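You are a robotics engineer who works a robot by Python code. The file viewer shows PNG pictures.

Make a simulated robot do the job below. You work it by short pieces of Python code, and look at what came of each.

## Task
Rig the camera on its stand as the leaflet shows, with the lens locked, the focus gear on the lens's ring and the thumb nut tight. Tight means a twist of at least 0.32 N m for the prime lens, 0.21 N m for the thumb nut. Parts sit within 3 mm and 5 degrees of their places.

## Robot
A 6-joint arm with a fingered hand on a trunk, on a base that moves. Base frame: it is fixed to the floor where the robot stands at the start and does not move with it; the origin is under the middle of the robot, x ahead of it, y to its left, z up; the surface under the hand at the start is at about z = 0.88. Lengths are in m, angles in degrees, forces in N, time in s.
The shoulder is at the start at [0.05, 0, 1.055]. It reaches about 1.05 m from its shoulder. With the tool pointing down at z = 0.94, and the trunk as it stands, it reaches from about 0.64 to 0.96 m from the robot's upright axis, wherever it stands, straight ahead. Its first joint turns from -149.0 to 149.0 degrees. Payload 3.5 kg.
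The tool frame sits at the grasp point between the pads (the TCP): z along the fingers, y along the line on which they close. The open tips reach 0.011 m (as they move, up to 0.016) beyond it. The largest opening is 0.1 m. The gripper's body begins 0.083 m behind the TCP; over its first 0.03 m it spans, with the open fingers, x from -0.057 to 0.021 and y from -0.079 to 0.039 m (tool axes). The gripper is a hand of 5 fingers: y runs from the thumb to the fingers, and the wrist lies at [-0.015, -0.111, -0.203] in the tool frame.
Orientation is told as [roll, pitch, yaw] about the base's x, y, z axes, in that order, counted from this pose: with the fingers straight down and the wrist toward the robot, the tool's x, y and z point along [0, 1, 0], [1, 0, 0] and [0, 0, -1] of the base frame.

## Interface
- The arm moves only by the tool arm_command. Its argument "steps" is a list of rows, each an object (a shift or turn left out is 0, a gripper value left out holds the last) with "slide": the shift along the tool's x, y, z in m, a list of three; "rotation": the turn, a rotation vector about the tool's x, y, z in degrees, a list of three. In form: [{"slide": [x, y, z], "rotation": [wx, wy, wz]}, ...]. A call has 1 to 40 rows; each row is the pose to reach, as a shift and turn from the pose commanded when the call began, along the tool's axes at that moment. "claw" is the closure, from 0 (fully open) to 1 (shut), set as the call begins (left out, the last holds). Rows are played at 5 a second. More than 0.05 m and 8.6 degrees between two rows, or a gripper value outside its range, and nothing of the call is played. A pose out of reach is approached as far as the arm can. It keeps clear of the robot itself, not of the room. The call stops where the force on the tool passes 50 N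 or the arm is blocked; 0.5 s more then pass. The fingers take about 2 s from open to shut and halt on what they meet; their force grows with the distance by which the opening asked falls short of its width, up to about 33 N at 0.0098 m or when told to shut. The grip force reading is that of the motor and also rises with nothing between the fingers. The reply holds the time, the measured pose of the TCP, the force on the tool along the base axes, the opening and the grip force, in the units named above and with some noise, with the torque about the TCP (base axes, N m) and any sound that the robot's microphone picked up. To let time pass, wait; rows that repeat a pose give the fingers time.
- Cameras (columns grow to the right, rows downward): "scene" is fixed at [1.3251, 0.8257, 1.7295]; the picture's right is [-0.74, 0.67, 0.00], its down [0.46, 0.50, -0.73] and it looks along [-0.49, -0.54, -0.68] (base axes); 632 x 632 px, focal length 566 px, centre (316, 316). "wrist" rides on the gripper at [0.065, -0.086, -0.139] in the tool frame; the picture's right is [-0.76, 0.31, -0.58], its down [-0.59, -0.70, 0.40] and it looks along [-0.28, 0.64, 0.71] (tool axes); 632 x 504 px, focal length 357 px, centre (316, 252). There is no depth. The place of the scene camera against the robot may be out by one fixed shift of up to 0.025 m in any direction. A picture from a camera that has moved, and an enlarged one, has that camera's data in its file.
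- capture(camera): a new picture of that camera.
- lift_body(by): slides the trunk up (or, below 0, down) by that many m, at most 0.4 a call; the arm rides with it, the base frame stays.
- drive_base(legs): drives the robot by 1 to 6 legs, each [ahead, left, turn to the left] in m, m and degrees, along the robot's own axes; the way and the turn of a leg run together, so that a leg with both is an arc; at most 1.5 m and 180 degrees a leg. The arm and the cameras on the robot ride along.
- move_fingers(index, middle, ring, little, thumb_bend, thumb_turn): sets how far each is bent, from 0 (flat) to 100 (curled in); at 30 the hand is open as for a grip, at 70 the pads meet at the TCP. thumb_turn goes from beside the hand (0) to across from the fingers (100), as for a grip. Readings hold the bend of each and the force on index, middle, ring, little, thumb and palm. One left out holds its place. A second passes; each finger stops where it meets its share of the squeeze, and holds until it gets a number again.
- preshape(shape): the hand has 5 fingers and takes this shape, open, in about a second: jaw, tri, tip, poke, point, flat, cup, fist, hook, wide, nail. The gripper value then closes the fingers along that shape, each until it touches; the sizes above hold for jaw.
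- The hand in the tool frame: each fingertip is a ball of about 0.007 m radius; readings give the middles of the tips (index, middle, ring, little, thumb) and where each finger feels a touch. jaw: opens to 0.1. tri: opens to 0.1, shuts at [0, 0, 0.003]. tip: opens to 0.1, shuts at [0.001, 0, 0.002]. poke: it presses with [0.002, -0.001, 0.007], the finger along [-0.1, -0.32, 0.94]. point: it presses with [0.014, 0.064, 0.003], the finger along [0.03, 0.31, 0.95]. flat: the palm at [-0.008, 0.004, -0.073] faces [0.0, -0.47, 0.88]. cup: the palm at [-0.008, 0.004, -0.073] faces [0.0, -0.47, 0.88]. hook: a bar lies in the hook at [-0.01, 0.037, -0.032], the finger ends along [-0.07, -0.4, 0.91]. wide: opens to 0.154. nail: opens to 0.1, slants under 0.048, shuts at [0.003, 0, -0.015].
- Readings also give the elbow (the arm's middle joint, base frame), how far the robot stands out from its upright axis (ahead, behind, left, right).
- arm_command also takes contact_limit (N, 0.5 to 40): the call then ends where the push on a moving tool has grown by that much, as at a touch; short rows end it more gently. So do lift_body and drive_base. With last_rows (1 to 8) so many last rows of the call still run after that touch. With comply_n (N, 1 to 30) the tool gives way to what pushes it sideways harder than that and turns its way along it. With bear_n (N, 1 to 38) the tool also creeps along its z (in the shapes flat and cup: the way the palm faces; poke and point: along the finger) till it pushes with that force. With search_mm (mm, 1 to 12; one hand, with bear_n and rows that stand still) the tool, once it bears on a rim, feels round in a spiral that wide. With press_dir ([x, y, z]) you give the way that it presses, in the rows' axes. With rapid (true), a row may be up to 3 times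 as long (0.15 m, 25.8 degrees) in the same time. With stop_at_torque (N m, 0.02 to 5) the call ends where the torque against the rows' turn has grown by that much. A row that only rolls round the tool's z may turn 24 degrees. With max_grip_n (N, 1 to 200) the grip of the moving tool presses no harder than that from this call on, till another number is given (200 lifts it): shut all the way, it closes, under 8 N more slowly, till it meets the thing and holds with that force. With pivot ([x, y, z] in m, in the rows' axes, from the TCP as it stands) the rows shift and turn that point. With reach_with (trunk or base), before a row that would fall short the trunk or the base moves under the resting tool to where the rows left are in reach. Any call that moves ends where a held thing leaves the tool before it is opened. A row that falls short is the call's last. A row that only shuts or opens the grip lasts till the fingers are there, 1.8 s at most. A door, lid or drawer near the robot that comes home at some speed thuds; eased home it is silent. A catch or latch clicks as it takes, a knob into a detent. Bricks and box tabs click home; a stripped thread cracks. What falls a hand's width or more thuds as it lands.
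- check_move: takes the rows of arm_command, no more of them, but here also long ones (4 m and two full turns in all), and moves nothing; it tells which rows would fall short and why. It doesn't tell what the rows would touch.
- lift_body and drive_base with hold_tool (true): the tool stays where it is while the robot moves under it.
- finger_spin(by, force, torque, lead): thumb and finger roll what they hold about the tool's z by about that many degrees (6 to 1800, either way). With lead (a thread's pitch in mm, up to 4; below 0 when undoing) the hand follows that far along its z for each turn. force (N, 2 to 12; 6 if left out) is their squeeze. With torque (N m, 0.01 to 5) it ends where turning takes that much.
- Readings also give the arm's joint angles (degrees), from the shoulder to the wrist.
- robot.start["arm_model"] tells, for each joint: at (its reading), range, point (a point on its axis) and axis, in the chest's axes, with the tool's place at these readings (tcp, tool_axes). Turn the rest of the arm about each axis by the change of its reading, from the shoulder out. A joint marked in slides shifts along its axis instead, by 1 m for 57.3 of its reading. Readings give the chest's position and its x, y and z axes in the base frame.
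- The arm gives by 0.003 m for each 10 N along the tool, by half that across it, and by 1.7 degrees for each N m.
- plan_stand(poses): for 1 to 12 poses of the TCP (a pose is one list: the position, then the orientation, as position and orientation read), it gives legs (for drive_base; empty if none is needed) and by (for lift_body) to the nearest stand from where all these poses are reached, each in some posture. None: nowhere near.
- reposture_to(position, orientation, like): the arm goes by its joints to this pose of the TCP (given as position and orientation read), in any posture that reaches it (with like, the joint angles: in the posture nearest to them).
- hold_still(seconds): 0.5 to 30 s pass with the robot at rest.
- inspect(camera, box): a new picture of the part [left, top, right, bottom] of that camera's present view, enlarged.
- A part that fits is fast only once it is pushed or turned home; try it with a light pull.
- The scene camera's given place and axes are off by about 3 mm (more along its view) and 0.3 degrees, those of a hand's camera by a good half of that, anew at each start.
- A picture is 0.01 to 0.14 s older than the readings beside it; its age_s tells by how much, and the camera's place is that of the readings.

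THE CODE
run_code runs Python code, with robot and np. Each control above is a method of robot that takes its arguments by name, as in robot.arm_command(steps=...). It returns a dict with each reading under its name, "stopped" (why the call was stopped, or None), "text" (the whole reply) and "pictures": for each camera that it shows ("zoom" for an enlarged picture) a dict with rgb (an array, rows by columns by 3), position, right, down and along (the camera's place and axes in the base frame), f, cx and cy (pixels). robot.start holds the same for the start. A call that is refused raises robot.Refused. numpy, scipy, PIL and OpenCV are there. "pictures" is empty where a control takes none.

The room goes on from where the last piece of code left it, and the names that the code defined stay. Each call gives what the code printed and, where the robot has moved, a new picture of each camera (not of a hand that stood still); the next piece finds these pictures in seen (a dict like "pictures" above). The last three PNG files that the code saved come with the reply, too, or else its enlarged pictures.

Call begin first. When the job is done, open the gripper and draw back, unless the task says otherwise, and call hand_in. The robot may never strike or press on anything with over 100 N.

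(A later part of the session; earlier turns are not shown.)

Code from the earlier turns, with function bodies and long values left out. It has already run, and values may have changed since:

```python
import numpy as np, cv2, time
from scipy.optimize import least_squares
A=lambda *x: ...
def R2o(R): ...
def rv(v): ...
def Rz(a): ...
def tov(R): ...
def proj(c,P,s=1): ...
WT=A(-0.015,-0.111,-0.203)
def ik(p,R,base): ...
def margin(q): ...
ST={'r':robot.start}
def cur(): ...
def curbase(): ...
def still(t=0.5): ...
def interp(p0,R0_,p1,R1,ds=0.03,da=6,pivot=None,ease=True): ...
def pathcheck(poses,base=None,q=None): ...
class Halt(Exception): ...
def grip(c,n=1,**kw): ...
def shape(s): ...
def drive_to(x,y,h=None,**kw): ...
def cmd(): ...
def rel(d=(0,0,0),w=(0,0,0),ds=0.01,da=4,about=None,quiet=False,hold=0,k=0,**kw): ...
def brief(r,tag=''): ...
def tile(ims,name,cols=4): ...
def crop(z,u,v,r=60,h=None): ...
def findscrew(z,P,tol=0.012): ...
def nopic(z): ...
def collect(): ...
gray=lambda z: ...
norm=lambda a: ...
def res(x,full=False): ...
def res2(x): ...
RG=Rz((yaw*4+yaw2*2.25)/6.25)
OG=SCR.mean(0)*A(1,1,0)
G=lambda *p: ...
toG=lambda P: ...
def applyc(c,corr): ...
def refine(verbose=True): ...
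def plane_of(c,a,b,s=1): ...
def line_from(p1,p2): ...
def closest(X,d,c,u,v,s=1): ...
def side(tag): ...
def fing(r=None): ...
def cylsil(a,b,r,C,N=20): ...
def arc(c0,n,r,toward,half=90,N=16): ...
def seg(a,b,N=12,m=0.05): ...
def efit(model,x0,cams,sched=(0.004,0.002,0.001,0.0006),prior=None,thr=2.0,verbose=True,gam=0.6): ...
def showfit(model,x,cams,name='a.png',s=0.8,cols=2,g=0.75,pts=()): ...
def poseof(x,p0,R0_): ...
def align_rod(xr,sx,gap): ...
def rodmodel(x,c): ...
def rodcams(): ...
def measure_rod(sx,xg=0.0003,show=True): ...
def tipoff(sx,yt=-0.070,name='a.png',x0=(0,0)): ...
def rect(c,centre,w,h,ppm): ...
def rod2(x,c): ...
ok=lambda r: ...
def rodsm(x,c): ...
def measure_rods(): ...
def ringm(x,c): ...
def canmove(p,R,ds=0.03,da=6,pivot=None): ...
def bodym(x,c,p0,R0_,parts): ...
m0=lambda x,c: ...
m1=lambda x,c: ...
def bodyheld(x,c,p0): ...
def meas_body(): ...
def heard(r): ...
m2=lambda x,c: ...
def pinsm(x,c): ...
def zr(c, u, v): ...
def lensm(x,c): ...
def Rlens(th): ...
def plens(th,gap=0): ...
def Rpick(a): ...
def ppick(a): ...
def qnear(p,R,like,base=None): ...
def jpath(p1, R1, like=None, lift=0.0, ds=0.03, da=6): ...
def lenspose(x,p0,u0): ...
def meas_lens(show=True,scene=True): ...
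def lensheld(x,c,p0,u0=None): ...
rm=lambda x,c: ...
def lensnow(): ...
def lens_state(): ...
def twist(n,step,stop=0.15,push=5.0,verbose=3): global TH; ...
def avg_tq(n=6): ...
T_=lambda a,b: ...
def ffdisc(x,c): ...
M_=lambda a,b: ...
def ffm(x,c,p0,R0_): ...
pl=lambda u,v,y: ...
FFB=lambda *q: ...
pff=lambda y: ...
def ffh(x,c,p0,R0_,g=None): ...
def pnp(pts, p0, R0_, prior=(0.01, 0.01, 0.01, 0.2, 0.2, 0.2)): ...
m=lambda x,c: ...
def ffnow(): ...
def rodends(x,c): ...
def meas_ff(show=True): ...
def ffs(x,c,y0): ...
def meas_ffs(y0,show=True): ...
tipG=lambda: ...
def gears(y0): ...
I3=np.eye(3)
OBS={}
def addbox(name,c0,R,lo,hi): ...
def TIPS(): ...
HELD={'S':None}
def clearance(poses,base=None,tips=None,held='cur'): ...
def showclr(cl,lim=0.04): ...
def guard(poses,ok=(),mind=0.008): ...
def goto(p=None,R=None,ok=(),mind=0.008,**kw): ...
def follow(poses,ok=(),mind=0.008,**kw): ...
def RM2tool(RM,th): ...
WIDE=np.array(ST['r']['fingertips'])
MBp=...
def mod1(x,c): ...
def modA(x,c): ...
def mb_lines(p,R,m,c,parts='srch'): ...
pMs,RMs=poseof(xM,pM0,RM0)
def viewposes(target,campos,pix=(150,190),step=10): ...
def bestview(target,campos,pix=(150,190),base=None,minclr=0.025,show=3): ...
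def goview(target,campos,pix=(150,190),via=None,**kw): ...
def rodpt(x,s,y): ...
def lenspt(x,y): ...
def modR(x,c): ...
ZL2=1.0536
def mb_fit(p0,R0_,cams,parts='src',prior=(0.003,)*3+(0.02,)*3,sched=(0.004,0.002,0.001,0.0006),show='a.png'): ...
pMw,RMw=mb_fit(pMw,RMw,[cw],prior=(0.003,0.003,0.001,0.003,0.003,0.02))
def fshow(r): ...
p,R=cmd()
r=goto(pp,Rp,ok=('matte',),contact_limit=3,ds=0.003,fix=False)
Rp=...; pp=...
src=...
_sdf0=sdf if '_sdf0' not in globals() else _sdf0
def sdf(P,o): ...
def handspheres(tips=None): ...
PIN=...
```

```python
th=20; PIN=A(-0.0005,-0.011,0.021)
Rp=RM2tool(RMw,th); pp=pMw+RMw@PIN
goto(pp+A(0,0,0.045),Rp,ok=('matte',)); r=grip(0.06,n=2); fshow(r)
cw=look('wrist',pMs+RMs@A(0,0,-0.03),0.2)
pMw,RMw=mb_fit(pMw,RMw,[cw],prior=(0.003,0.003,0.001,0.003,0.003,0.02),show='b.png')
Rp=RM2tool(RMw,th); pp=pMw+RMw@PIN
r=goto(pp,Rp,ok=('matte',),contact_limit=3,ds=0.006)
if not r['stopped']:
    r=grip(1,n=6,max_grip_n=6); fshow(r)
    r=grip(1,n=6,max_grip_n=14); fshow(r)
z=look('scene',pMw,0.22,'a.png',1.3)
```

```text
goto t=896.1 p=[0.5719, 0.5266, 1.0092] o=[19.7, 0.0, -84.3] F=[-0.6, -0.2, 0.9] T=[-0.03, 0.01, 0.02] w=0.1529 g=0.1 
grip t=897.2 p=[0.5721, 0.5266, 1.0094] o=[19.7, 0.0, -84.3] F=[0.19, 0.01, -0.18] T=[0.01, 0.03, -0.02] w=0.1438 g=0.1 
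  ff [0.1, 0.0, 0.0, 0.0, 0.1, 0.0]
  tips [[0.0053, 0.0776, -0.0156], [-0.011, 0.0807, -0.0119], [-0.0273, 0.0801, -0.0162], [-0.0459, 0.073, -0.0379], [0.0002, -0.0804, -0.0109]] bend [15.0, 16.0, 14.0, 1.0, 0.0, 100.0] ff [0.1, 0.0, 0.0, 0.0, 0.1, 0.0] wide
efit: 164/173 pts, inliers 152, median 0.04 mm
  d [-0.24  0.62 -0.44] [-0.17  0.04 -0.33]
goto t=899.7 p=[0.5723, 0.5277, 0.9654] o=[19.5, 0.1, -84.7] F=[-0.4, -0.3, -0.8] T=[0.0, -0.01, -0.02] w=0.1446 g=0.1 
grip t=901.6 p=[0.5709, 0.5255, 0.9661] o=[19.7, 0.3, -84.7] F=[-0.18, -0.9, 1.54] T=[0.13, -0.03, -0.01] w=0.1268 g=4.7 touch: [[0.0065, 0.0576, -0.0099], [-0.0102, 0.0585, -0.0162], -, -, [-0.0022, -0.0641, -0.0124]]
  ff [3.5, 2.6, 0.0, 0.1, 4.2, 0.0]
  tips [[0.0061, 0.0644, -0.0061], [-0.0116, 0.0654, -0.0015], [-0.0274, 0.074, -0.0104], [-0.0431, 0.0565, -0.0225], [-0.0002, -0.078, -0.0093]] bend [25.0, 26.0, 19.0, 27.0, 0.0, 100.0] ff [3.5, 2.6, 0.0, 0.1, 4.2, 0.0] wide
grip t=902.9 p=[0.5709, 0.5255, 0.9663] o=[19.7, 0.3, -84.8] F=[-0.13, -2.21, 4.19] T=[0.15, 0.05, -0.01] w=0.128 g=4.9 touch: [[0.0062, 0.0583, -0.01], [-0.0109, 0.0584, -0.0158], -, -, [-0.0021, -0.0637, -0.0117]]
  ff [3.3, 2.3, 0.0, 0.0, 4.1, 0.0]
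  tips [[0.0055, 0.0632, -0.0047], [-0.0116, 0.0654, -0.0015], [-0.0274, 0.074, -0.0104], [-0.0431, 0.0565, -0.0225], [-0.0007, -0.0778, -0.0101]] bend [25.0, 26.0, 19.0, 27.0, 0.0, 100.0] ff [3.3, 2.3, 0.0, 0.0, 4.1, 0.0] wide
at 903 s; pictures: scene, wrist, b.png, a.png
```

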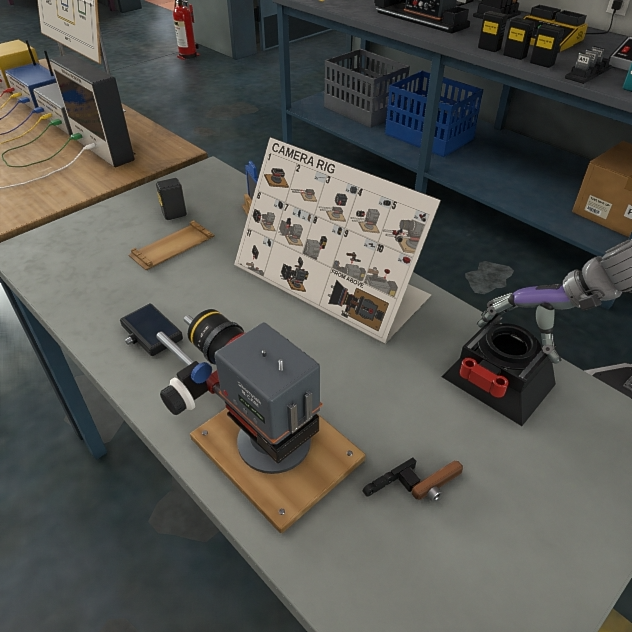

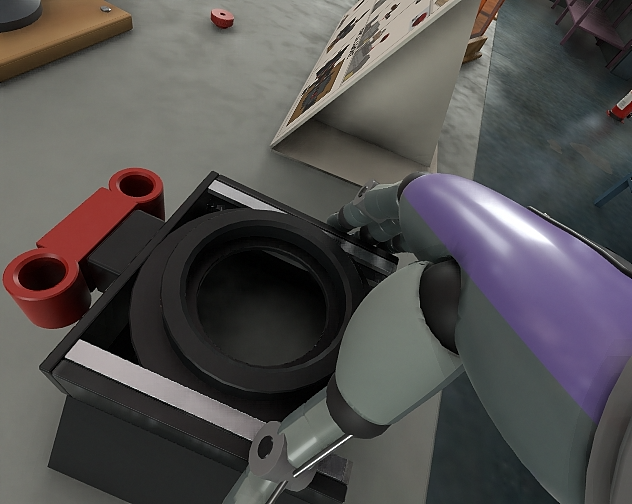

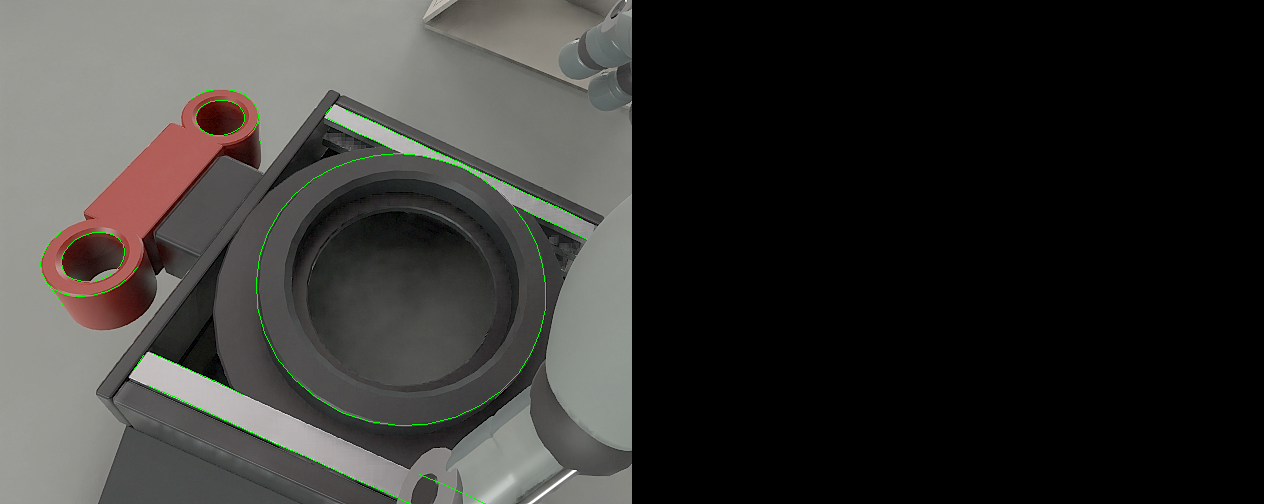

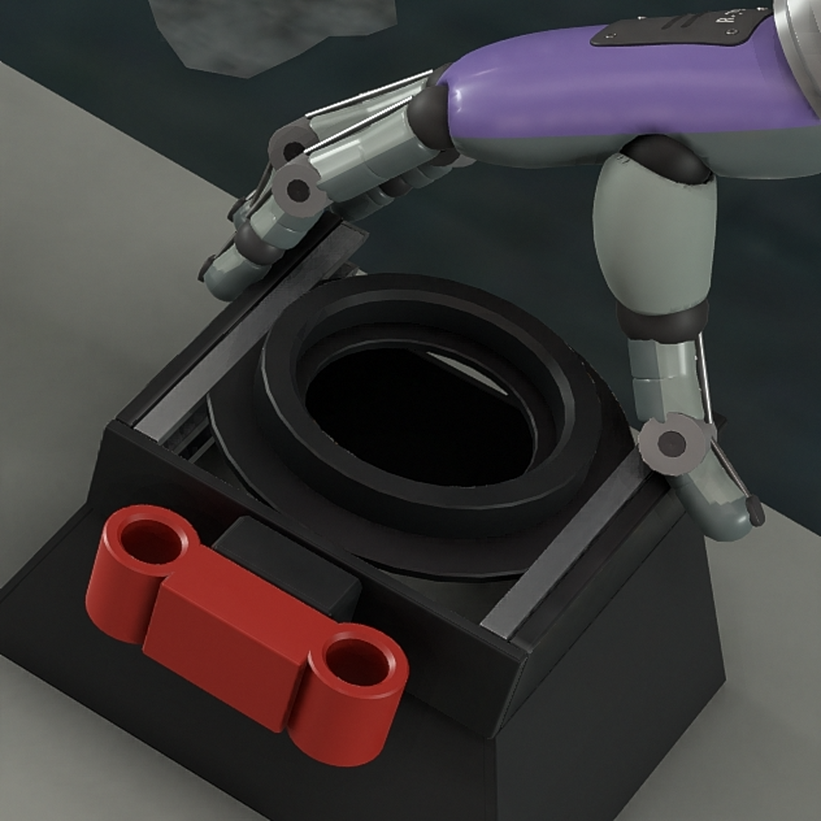

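```python
grip(0.03,n=2,max_grip_n=30)
pp=pMw+RMw@A(-0.004,-0.0115,0.021)
goto(pp,Rp,ok=('matte',),ds=0.003); print(pp)
r=grip(1,n=6,max_grip_n=6); fshow(r)
r=grip(1,n=6,max_grip_n=14); fshow(r)
z=look('scene',pMw,0.22,'a.png',1.3)
```

```text
grip t=905.6 p=[0.5722, 0.5257, 0.9676] o=[19.5, 0.6, -84.8] F=[0.0, -0.5, 0.87] T=[0.02, 0.0, 0.01] w=0.1497 g=0.0 
  ff [0.0, 0.1, 0.1, 0.0, 0.0, 0.1]
goto t=906.2 p=[0.5723, 0.53, 0.9646] o=[19.8, 0.2, -84.9] F=[0.1, -0.3, -0.3] T=[-0.02, -0.02, 0.02] w=0.1491 g=0.0 
[0.571  0.5307 0.9647]
grip t=908.2 p=[0.5716, 0.5297, 0.9654] o=[19.8, 0.3, -85.1] F=[-0.32, -0.15, 1.43] T=[0.16, 0.03, -0.14] w=0.1236 g=6.2 touch: [[0.0069, 0.0594, -0.0116], [-0.0112, 0.0589, -0.0163], -, -, [-0.0025, -0.0629, -0.0138]]
  ff [4.7, 2.3, 0.0, 0.0, 6.8, 0.0]
  tips [[0.0056, 0.0664, -0.006], [-0.0111, 0.0663, -0.002], [-0.0268, 0.0738, -0.0115], [-0.0435, 0.0568, -0.0234], [-0.0008, -0.072, -0.004]] bend [25.0, 25.0, 19.0, 25.0, 0.0, 100.0] ff [4.7, 2.3, 0.0, 0.0, 6.8, 0.0] wide
grip t=909.5 p=[0.5695, 0.5301, 0.9649] o=[19.7, -0.1, -84.4] F=[-0.33, 0.23, 2.72] T=[-0.02, -0.03, 0.07] w=0.1197 g=13.9 touch: [[0.0064, 0.0597, -0.0102], [-0.0112, 0.0588, -0.0169], -, -, [0.0001, -0.0623, -0.0124]]
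  ff [10.6, 5.9, 0.1, 0.1, 16.7, 0.0]
  tips [[0.0055, 0.065, -0.0045], [-0.0105, 0.0653, -0.001], [-0.0265, 0.0717, -0.0088], [-0.0435, 0.0568, -0.0234], [0.0023, -0.0706, -0.0028]] bend [25.0, 26.0, 21.0, 25.0, 0.0, 100.0] ff [10.6, 5.9, 0.1, 0.1, 16.7, 0.0] wide
at 910 s; pictures: scene, wrist, a.png
```

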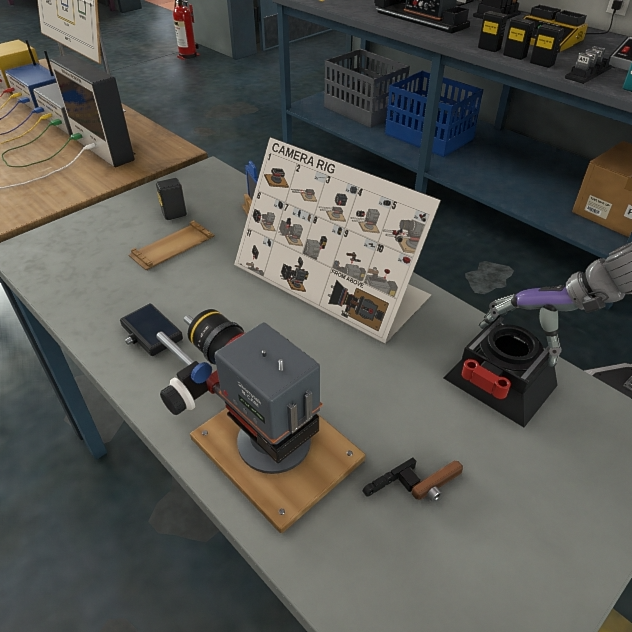

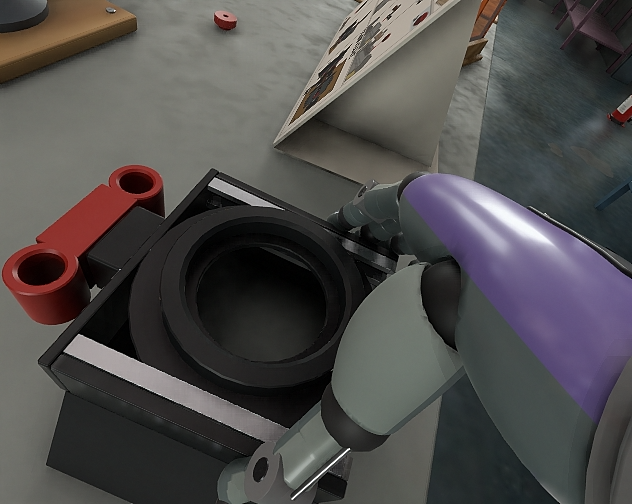

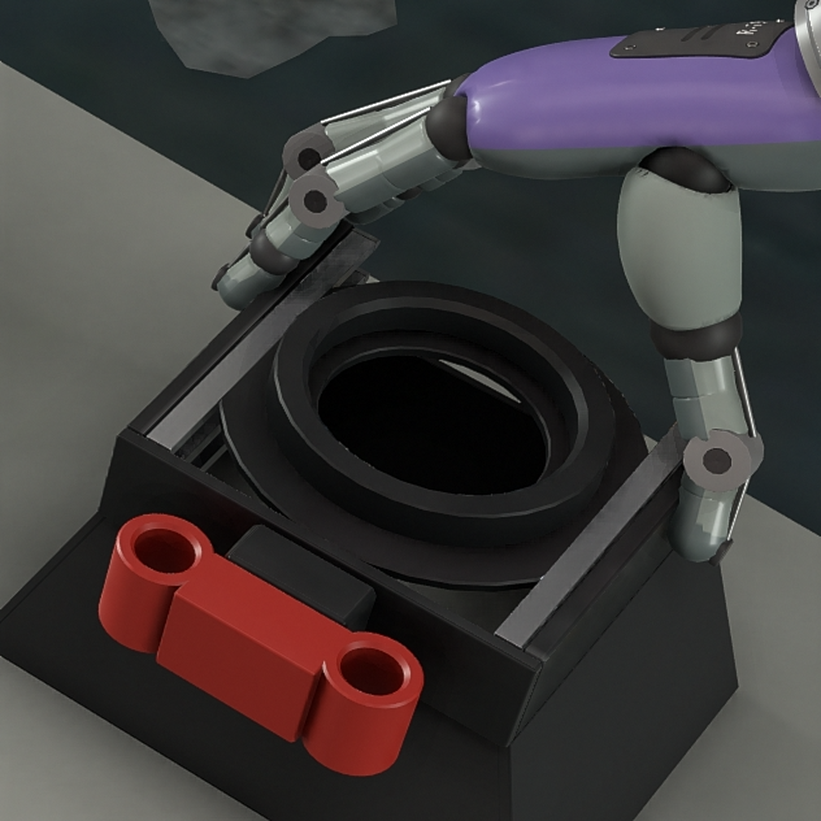

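```python
r=grip(1,n=4,max_grip_n=22); fshow(r)
r=grip(1,n=4,max_grip_n=30); fshow(r)
still(0.5)
def inhand(p,R,c): t,Rt=c['tcp']; return Rt.T@(p-t),Rt.T@R
def fromhand(H,pose=None): t,Rt=cur() if pose is None else pose; return t+Rt@H[0],Rt@H[1]
HM=(RM2tool(I3,th).T@-A(0.001,-0.0115,0.021),RM2tool(I3,th).T)
def meas_mb(show='a.png',parts='src',prior=(0.004,)*3+(0.05,)*3,sched=(0.004,0.003,0.002,0.001,0.0006)):
    global HM
    p0,R0_=fromhand(HM); cw=look('wrist',p0+R0_@A(0,0,-0.035),0.2)
    p,R=mb_fit(p0,R0_,[cw],parts,prior,sched,show); HM=inhand(p,R,cw)
    print('  TCP in M',(-HM[1].T@HM[0]*1000).round(1),'rot vs nominal (M axes)',tov(HM[1].T@RM2tool(I3,th).T).round(2)); return p,R
meas_mb('b.png')
rel((0,0,0.015),ds=0.003); r=still(1); brief(r); fshow(r)
meas_mb()
```

```text
grip t=910.5 p=[0.5693, 0.5301, 0.9645] o=[19.7, -0.1, -84.5] F=[0.0, -0.82, 3.5] T=[0.01, 0.0, 0.04] w=0.1193 g=21.8 touch: [[0.0063, 0.0577, -0.0101], [-0.0113, 0.0579, -0.016], [-0.0288, 0.0582, -0.0233], -, [0.0006, -0.0637, -0.0122]]
  ff [14.9, 9.1, 0.9, 0.0, 23.1, 0.1]
  tips [[0.0054, 0.0628, -0.0047], [-0.0109, 0.0628, -0.0008], [-0.027, 0.0701, -0.0076], [-0.0435, 0.0568, -0.0234], [0.0007, -0.0708, -0.0026]] bend [26.0, 27.0, 22.0, 25.0, 0.0, 100.0] ff [14.9, 9.1, 0.9, 0.0, 23.1, 0.1] wide
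grip t=911.4 p=[0.5707, 0.5298, 0.9662] o=[19.7, 0.0, -84.5] F=[-0.06, -1.99, 4.25] T=[0.01, -0.01, 0.05] w=0.1111 g=29.6 touch: [[0.0073, 0.0554, -0.0091], [-0.011, 0.0563, -0.0164], [-0.0282, 0.0556, -0.0217], -, [0.0012, -0.0663, -0.0118]]
  ff [17.5, 9.5, 1.2, 0.0, 25.5, 0.1]
  tips [[0.0059, 0.0619, -0.0037], [-0.0115, 0.0622, 0.0004], [-0.027, 0.0672, -0.007], [-0.0435, 0.0568, -0.0234], [0.0002, -0.0727, -0.0029]] bend [28.0, 28.0, 24.0, 25.0, 0.0, 100.0] ff [17.5, 9.5, 1.2, 0.0, 25.5, 0.1] wide
efit: 145/173 pts, inliers 106, median 0.14 mm
  d [0.11 3.48 1.84] [ 0.2   1.14 -0.44]
  TCP in M [  4.7 -13.7  21.1] rot vs nominal (M axes) [1.12 0.44 0.31]
rel t=913.4 p=[0.5703, 0.531, 0.9779] o=[19.6, -0.1, -84.6] F=[0.5, -0.3, -2.5] T=[-0.02, 0.13, 0.02] w=0.1106 g=30.1 touch: [[0.0064, 0.0564, -0.0077], [-0.0108, 0.0554, -0.014], [-0.0279, 0.0551, -0.0227], -, [0.0, -0.0662, -0.0113]]
 t=914.4 p=[0.5704, 0.531, 0.9778] o=[19.6, -0.1, -84.6] F=[-0.32, -0.03, -3.3] T=[0.01, 0.11, -0.01] w=0.1106 g=29.0 touch: [[0.0065, 0.0555, -0.0079], [-0.0115, 0.057, -0.0148], [-0.0282, 0.0547, -0.0233], -, [-0.0005, -0.0657, -0.0113]]
  tips [[0.0056, 0.0612, -0.0038], [-0.0097, 0.0613, 0.0], [-0.027, 0.0659, -0.0051], [-0.0435, 0.0568, -0.0234], [0.0006, -0.0741, -0.0034]] bend [28.0, 28.0, 25.0, 25.0, 0.0, 99.0] ff [16.6, 8.2, 6.1, 0.0, 29.3, 0.0] wide
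efit: 118/173 pts, inliers 59, median 0.30 mm
  d [ 2.03  1.93 -2.25] [-2.61  2.9   0.  ]
  TCP in M [  6.  -13.   22.7] rot vs nominal (M axes) [ 4.24  0.48 -2.03]
at 914 s; pictures: scene, wrist, b.png, a.png
```

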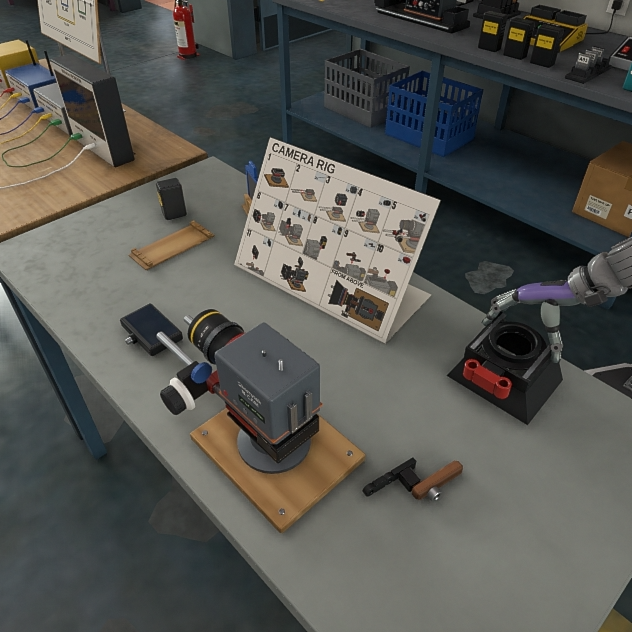

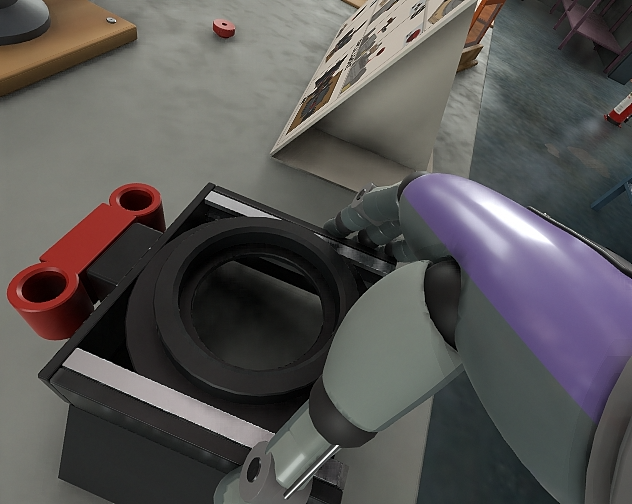

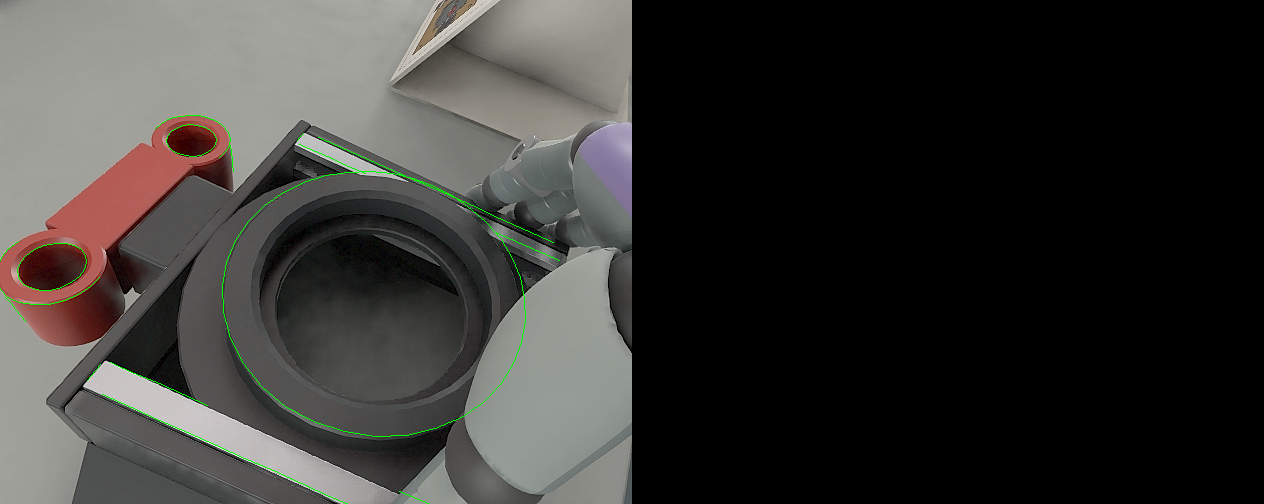

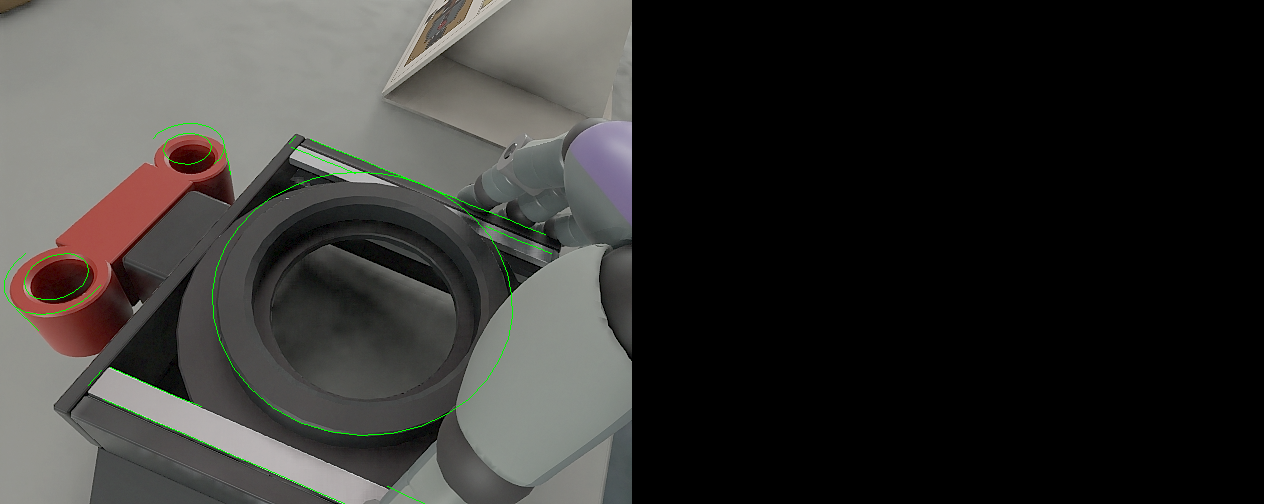

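```python
def mypnp(obs,p0,R0_,prior=(0.01,)*3+(0.2,)*3):
    def f(x):
        p,R=poseof(x,p0,R0_); return np.concatenate([(proj(c,p+R@A(P))-A(uv))/1.5 for c,P,uv in obs]+[x/A(prior)])
    s=least_squares(f,np.zeros(6),x_scale=A(prior)); print('  pnp res px',np.abs(s.fun[:-6]).max().round(1)*1.5); return poseof(s.x,p0,R0_)
p0,R0_=fromhand(HM); cA=look('wrist',p0+R0_@A(0,0,-0.035),0.2)
r=still(3); brief(r)
cB=look('wrist',p0+R0_@A(0,0,-0.035),0.2)
tile([draw(bright(cA,0.6),None),draw(bright(cB,0.6),None)],'a.png',2)
print(np.abs(cA['rgb'].astype(float)-cB['rgb']).mean())
```

```text
t=917.4 p=[0.5703, 0.531, 0.9778] o=[19.6, -0.1, -84.6] F=[0.0, 0.03, -3.29] T=[-0.03, 0.14, -0.02] w=0.1104 g=29.9 touch: [[0.0065, 0.0561, -0.0068], [-0.0116, 0.0547, -0.0146], [-0.0288, 0.0552, -0.0228], -, [0.0013, -0.0666, -0.0105]]
2.881204582747304
at 917 s; pictures: scene, wrist, a.png
```

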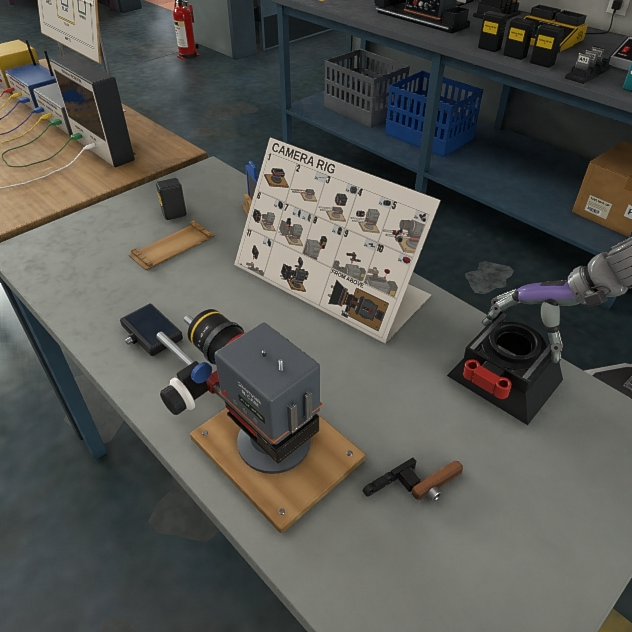

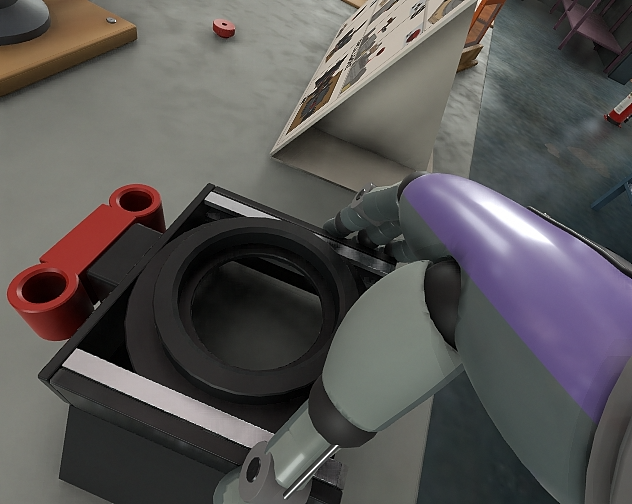

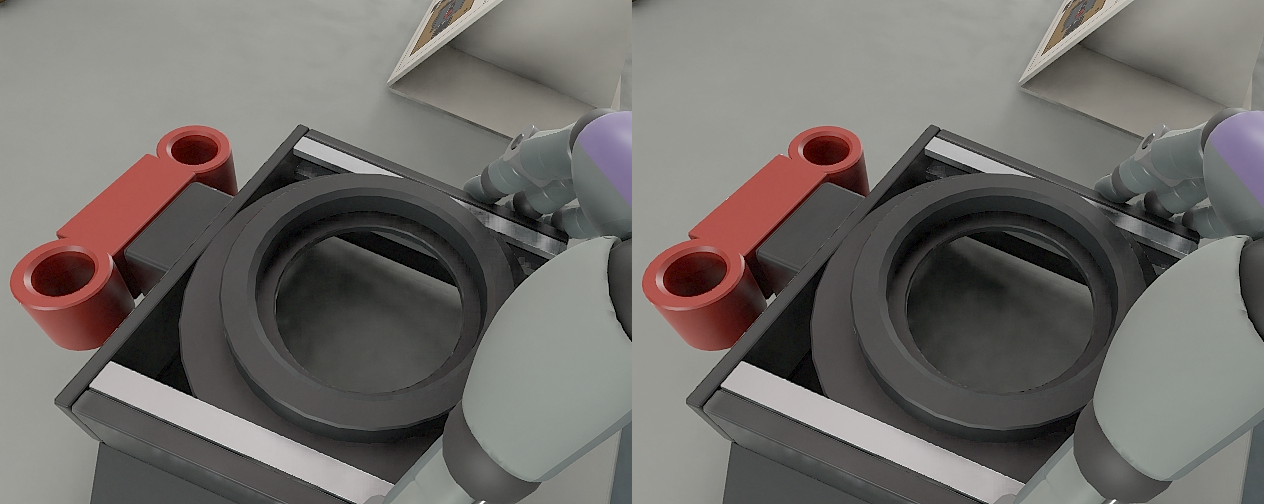

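```python
m=MBp
p,R=mypnp([(cB,(0.03,m['yc'],m['zc']),(193,148)),(cB,(-0.03,m['yc'],m['zc']),(61,271)),(cB,(m['xout'],0,m['zb']),(303,137)),(cB,(m['xin'],0,m['zb']),(293,151)),(cB,(-m['xin'],0,m['zb']),(110,362)),(cB,(-m['xout'],0,m['zb']),(90,386))],p0,R0_)
HM=inhand(p,R,cB); meas_mb('b.png',sched=(0.002,0.001,0.0006))
MBS=[]
for t in np.linspace(0,1,4):
    w,h,y=0.0605+t*0.0245,0.059+t*0.007,-0.032-t*0.065
    for a in np.linspace(-1,1,5):
        MBS+=[(a*w,y,h,0.002),(a*w,y,-h,0.002),(w,y,a*h,0.002),(-w,y,a*h,0.002)]
for a in np.linspace(-1,1,5): MBS+=[(a*0.06,0,0.058,0.002),(a*0.06,0,-0.059,0.002),(0.06,0,a*0.058,0.002),(-0.06,0,a*0.058,0.002),(a*0.03,-0.013,-0.085,0.0135)]
MBS=np.array(MBS)
def setheld(H,S): HELD['S']=np.c_[H[0]+S[:,:3]@H[1].T,S[:,3]]
setheld(HM,MBS); OBS.pop('matte',None)
def toolfor(H,p,R): Rt=R@H[1].T; return p-Rt@H[0],Rt
rel((0,0,0.05),ds=0.006)
p1,R1=toolfor(HM,A(0.62,0.53,1.06),Rz(-60)@I3)
print(R2o(R1),[q.round(0) for q in ik(p1,R1,curbase())])
p0,Rc=cmd(); poses=interp(p0,Rc,p1,R1,0.01,3); w,j,Q=pathcheck(poses); print(w,j,Q.min(0).round(0),Q.max(0).round(0),showclr(clearance(poses),0.08))
```

```text
pnp res px 1.5
efit: 158/173 pts, inliers 142, median 0.04 mm
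  d [0.48 0.07 1.36] [-0.83  1.49 -0.21]
  TCP in M [ 6.4 -8.9 22.9] rot vs nominal (M axes) [4.67 0.81 0.3 ]
rel t=919.6 p=[0.5717, 0.5302, 1.0293] o=[19.6, -0.1, -84.6] F=[-0.5, 0.1, -3.2] T=[-0.05, 0.14, 0.0] w=0.1104 g=29.8 touch: [[0.0056, 0.0561, -0.0066], [-0.0108, 0.0552, -0.0151], [-0.0284, 0.0547, -0.0227], -, [0.001, -0.0658, -0.0109]]
[-65.3245   0.8016 -59.6711] [array([   4.,   88.,    0.,   21.,  -69., -105.,   23.]), array([   4.,   88.,    0.,   21.,  111.,  105., -157.])]
-6.326285276617114 2.387144976894124 [   4.   88.    0.    8.  -69. -105.   23.] [ 11.  92.   0.  21. -34. -66.  87.] {'table': (37, 'held')}
at 920 s; pictures: scene, wrist, b.png
```

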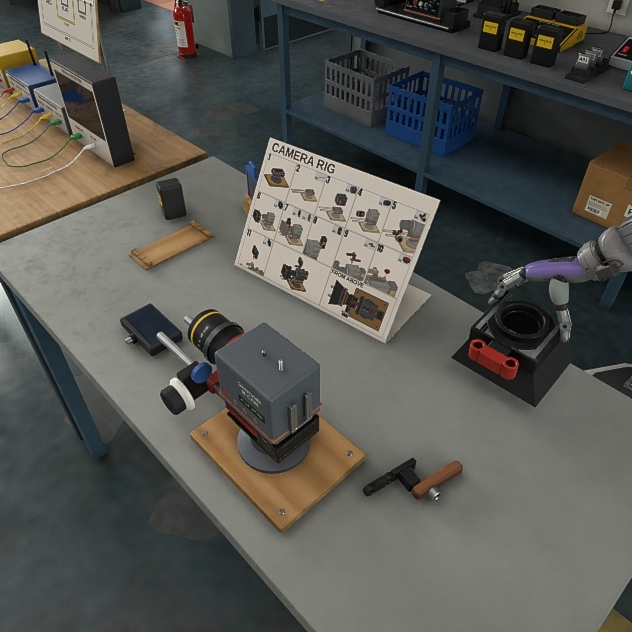

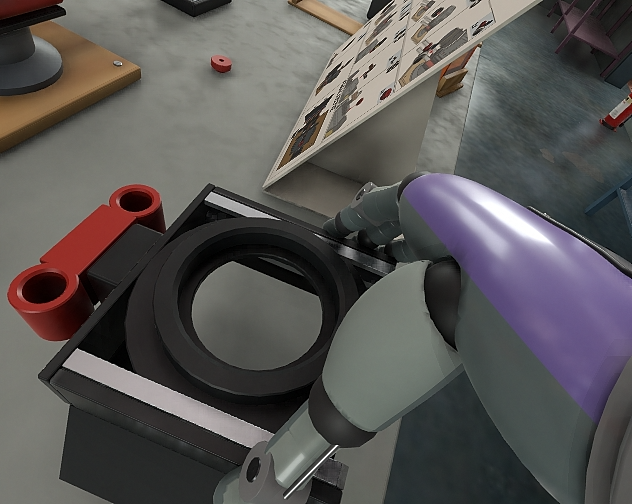

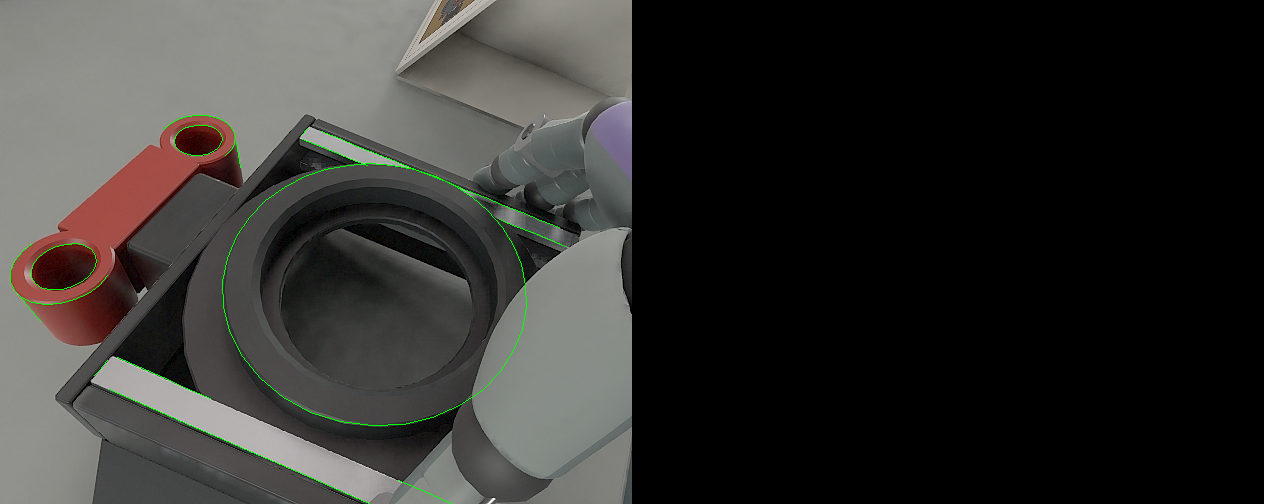

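```python
p1,R1=toolfor(HM,A(0.66,0.53,1.07),RG)
p0,Rc=cmd(); poses=interp(p0,Rc,p1,R1,0.01,3); w,j,Q=pathcheck(poses); print(w,j,Q.min(0).round(0),Q.max(0).round(0),showclr(clearance(poses),0.08))
if w>3 and j<20:
    goto(p1,R1,ds=0.01,da=3,mind=0.02); r=still(1); brief(r); fshow(r)
    meas_mb()
```

```text
30.788322592030298 2.7145712714090635 [  5.  88.   0.   8. -64. -66.  -3.] [ 11.  91.   0.  11. -34. -47.  87.] {'table': (27, 'held')}
goto t=928.7 p=[0.6666, 0.5213, 1.0918] o=[-65.2, 0.8, 1.9] F=[-0.3, 0.0, -2.3] T=[0.06, -0.02, -0.01] w=0.1096 g=30.0 touch: [[0.0076, 0.0545, -0.0085], [-0.0102, 0.0549, -0.014], [-0.0284, 0.0549, -0.0214], -, [0.0021, -0.0658, -0.0099]]
 t=929.7 p=[0.6666, 0.5213, 1.0917] o=[-65.2, 0.8, 1.9] F=[0.15, -0.17, -3.75] T=[0.07, -0.04, 0.0] w=0.1096 g=30.3 touch: [[0.0077, 0.0543, -0.0086], [-0.0103, 0.0554, -0.0143], [-0.0286, 0.0552, -0.0212], -, [0.0024, -0.0666, -0.0095]]
  tips [[0.0081, 0.0598, -0.0028], [-0.0104, 0.0601, 0.0007], [-0.0262, 0.0647, -0.0044], [-0.0435, 0.0568, -0.0234], [0.0022, -0.0743, -0.0028]] bend [29.0, 29.0, 26.0, 25.0, 0.0, 98.0] ff [16.2, 7.4, 5.8, 0.0, 28.4, 0.0] wide
efit: 99/173 pts, inliers 46, median 0.32 mm
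  d [ 1.63  0.2  -1.01] [ 1.53  0.59 -0.06]
  TCP in M [ 4.5 -8.4 24.1] rot vs nominal (M axes) [3.12 0.27 0.37]
at 930 s; pictures: scene, wrist, a.png
```

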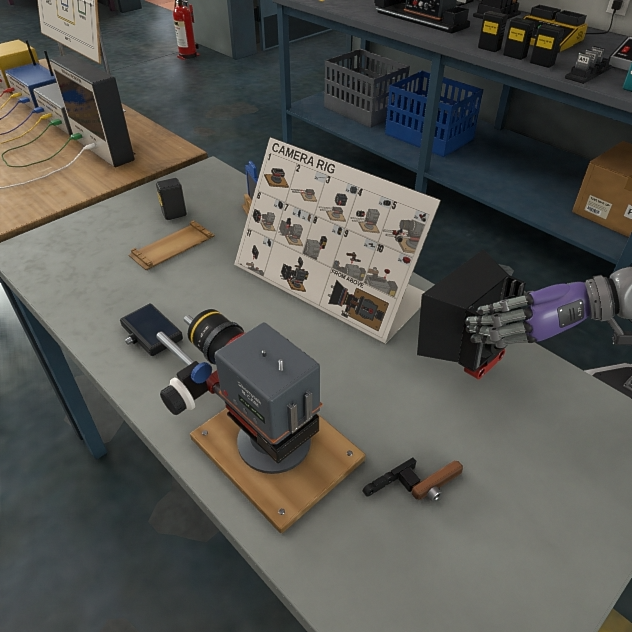

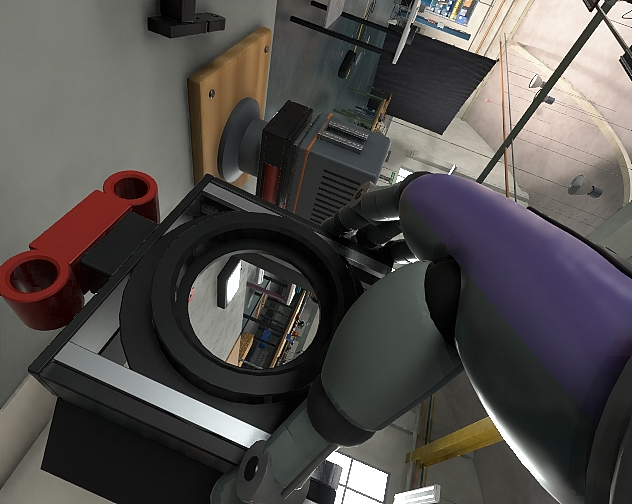

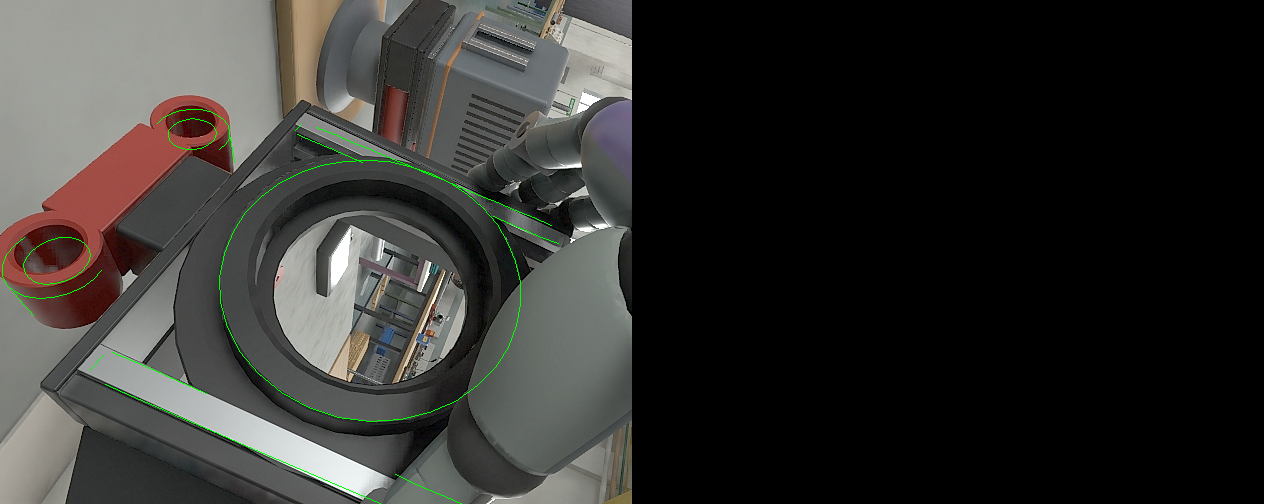

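```python
import io,contextlib,re
def efit_s(*a,**k):
    b=io.StringIO()
    with contextlib.redirect_stdout(b): x=efit(*a,**k)
    m=re.search(r'(\d+)/(\d+) pts, inliers (\d+)',b.getvalue()); return x,int(m.group(3)),int(m.group(2))
def multi(linesf,p0,R0_,cams,starts,prior,sched=(0.003,0.002,0.001,0.0006),good=0.75,show='a.png',g=0.6):
    best=None
    for (dp,w,about) in starts:
        Rs=R0_@rv(w); ps=p0+R0_@A(about)-Rs@A(about)+R0_@A(dp)
        def mod(x,c,ps=ps,Rs=Rs): return linesf(*poseof(x,ps,Rs),c)
        try: x,n,N=efit_s(mod,np.zeros(6),cams,sched=sched,prior=list(prior))
        except Exception as e: continue
        if best is None or n>best[0]: best=(n,N,poseof(x,ps,Rs),mod,x)
        if n>good*N: break
    print(f'  fit inliers {best[0]}/{best[1]}')
    if show: showfit(best[3],best[4],cams,show,s=1,g=g,cols=min(2,len(cams)))
    return best[2]
def meas_mb(show='a.png',extra=(),quiet=False):
    global HM
    p0,R0_=fromhand(HM); cw=look('wrist',p0+R0_@A(0,0,-0.035),0.2)
    st=[((0,0,0),(a,0,0),(0,0,0.035)) for a in(0,2,-2,4,-4,6,-6)]
    p,R=multi(lambda p,R,c:mb_lines(p,R,MBp,c,'src'),p0,R0_,[cw],st,(0.004,)*3+(0.05,)*3,show=show)
    HM=inhand(p,R,cw); setheld(HM,MBS)
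    print('  TCP in M',(-HM[1].T@HM[0]*1000).round(1),'rot vs nominal (M axes)',tov(HM[1].T@RM2tool(I3,th).T).round(2)); return p,R,cw
p,R,cw=meas_mb(); print(tov(RG.T@R))
```

```text
fit inliers 137/173
  TCP in M [ 5.2 -8.9 24.9] rot vs nominal (M axes) [ 0.3   0.83 -0.27]
[ 4.502  -0.0312  0.4967]
at 930 s; pictures: a.png
```

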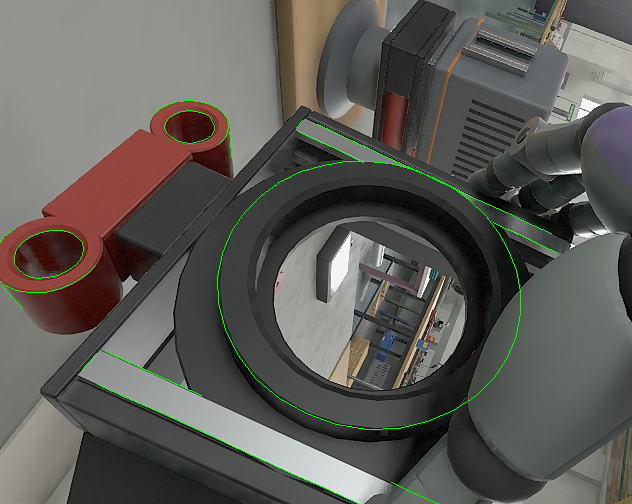

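```python
def mgo(p,R=None,H=None,**kw):
    H=HM if H is None else H; pt,Rt=toolfor(H,A(p),RG if R is None else R); return goto(pt,Rt,**kw)
def drive_chk(x,y,hold=False,mind=0.02):
    b=curbase(); p,R=cur(); worst={}
    for t in np.linspace(0,1,12):
        d=A(x-b[0],y-b[1],0)*t; bb=b+A(d[0],d[1],0,0); pp_=p if hold else p+d
        for k,v in clearance([(pp_,R)],bb).items():
            if k not in worst or v[0]<worst[k][0]: worst[k]=v
        if hold and margin(max(ik(pp_,R,bb),key=margin))<2: raise Halt('hold range')
    print('  drive clr',showclr(worst,0.06))
    if min(v[0] for v in worst.values())<mind: raise Halt('drive clearance')
    return drive_to(x,y,hold_tool=True) if hold else drive_to(x,y)
mgo((0.655,0.53,1.17),ds=0.015,da=3)
drive_chk(0.0,0.62)
mgo((0.84,0.32,1.18),ds=0.015,da=3)
drive_chk(0.16,0.62,hold=True)
p,R,cw=meas_mb()
```

```text
goto t=931.9 p=[0.6599, 0.5216, 1.1952] o=[-69.7, 0.8, 1.5] F=[-0.4, -0.5, -3.4] T=[0.06, -0.03, -0.04] w=0.1095 g=29.9 touch: [[0.0073, 0.0552, -0.0081], [-0.0098, 0.0549, -0.0001], [-0.0267, 0.0556, -0.0205], -, [0.0013, -0.067, -0.0099]]
  drive clr {'body': (36, 'held'), 'mount': (59, 'held')}
drive t=933.9 p=[0.8346, 0.3914, 1.1946] o=[-69.7, 0.8, 1.5] F=[0.3, -0.1, -3.2] T=[0.06, 0.0, -0.02] w=0.1095 g=30.2 touch: [[0.0069, 0.0562, -0.0076], [-0.01, 0.0545, 0.0001], [-0.0272, 0.0552, -0.0198], -, [0.0024, -0.0669, -0.0101]]
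  base [-0.0007  0.6161  0.4     1.2104]
goto t=935.7 p=[0.8443, 0.3102, 1.2056] o=[-69.7, 0.8, 1.5] F=[0.1, 0.9, -3.7] T=[0.08, -0.01, 0.01] w=0.1097 g=29.9 touch: [[0.0084, 0.0546, -0.0082], [-0.0094, 0.0547, 0.0006], [-0.027, 0.0545, -0.0206], -, [0.0015, -0.0676, -0.0102]]
  drive clr {'body': (52, 'held')}
drive t=939.6 p=[0.8447, 0.3101, 1.2057] o=[-69.8, 0.7, 1.1] F=[-0.2, -0.4, -3.4] T=[0.05, -0.05, -0.02] w=0.1117 g=30.3 touch: [[0.0071, 0.0554, -0.0081], [-0.01, 0.0556, -0.0003], [-0.0273, 0.0552, -0.0189], -, [0.0031, -0.0657, -0.0088]]
  base [0.1591 0.6217 0.4    1.2101]
  fit inliers 130/173
  TCP in M [ 5.1 -8.5 25.9] rot vs nominal (M axes) [-1.92  1.65 -0.03]
at 940 s; pictures: scene, wrist, a.png
```

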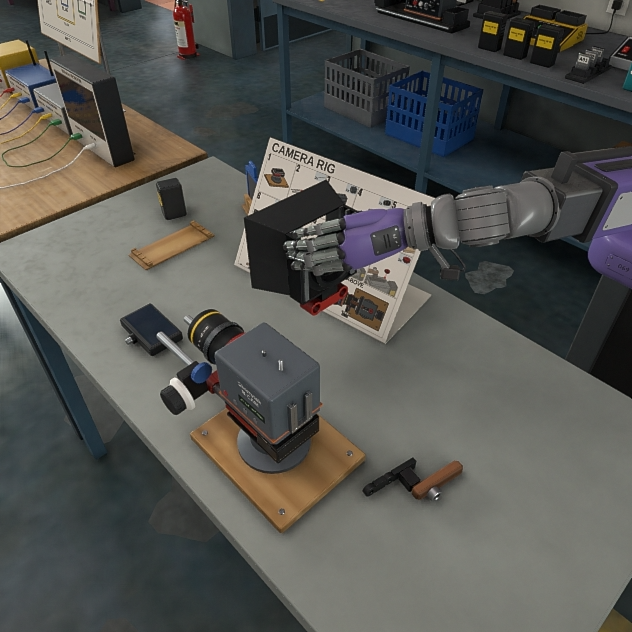

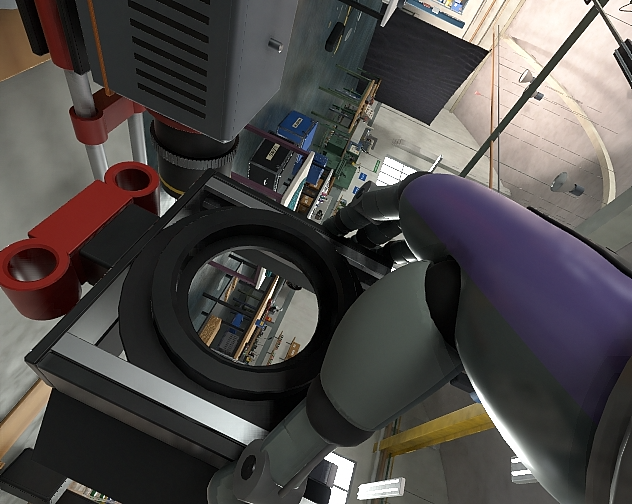

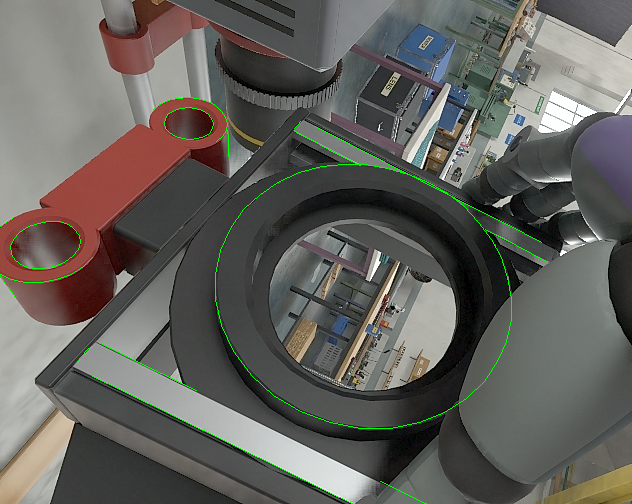

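```python
for y in(-0.305,-0.29,-0.262,-0.25):
    pt,Rt=toolfor(HM,G(0,y,ZL2),RG); q=max(ik(pt,Rt,curbase()),key=margin); print(y,q.round(0),round(margin(q),1),showclr(clearance([(pt,Rt)]),0.04))
mgo((0.90,0.16,1.18),ds=0.015,da=3,quiet=True)
mgo(G(0,-0.308,1.15),ds=0.015,da=3,quiet=True)
mgo(G(0,-0.308,ZL2+0.015),ds=0.01,da=3)
still(0.5); p,R,cw=meas_mb('b.png'); print(toG(p),tov(RG.T@R))
z=look('scene',G(0,-0.24,1.05),0.3,'a.png',1.4)
```

```text
-0.305 [ 29.  86.   0.  18. -60. -24. -17.] 4.0 {'rods': (14, 'held'), 'lens': (25, 'cam'), 'body': (30, 'arm'), 'gear': (31, 'cam')}
-0.29 [ 28.  86.   0.  18. -61. -25. -16.] 5.7 {'rods': (-1, 'held'), 'lens': (18, 'palm'), 'body': (22, 'arm'), 'gear': (24, 'cam')}
-0.262 [ 27.  86.   0.  17. -62. -27. -14.] 8.7 {'rods': (-21, 'held'), 'lens': (0, 'palm'), 'body': (13, 'arm'), 'gear': (21, 'cam'), 'mount': (24, 'cam')}
-0.25 [ 26.  86.   0.  16. -63. -27. -13.] 10.0 {'rods': (-21, 'held'), 'lens': (-3, 'palm'), 'body': (12, 'arm'), 'mount': (19, 'cam'), 'gear': (21, 'palm')}
goto t=948.6 p=[1.0181, 0.0513, 1.0947] o=[-71.7, 1.7, 1.5] F=[0.4, 0.4, -3.1] T=[0.09, -0.03, -0.02] w=0.1103 g=29.4 touch: [[0.0073, 0.0545, -0.0086], [-0.0095, 0.0548, -0.0006], [-0.0269, 0.0539, -0.0186], -, [0.0021, -0.0672, -0.0096]]
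  fit inliers 128/173
  TCP in M [ 7.6 -8.9 25.9] rot vs nominal (M axes) [-3.31  1.11 -0.34]
[-0.0014 -0.3073  1.0688] [1.6188 0.5899 0.2261]
at 949 s; pictures: scene, wrist, b.png, a.png
```

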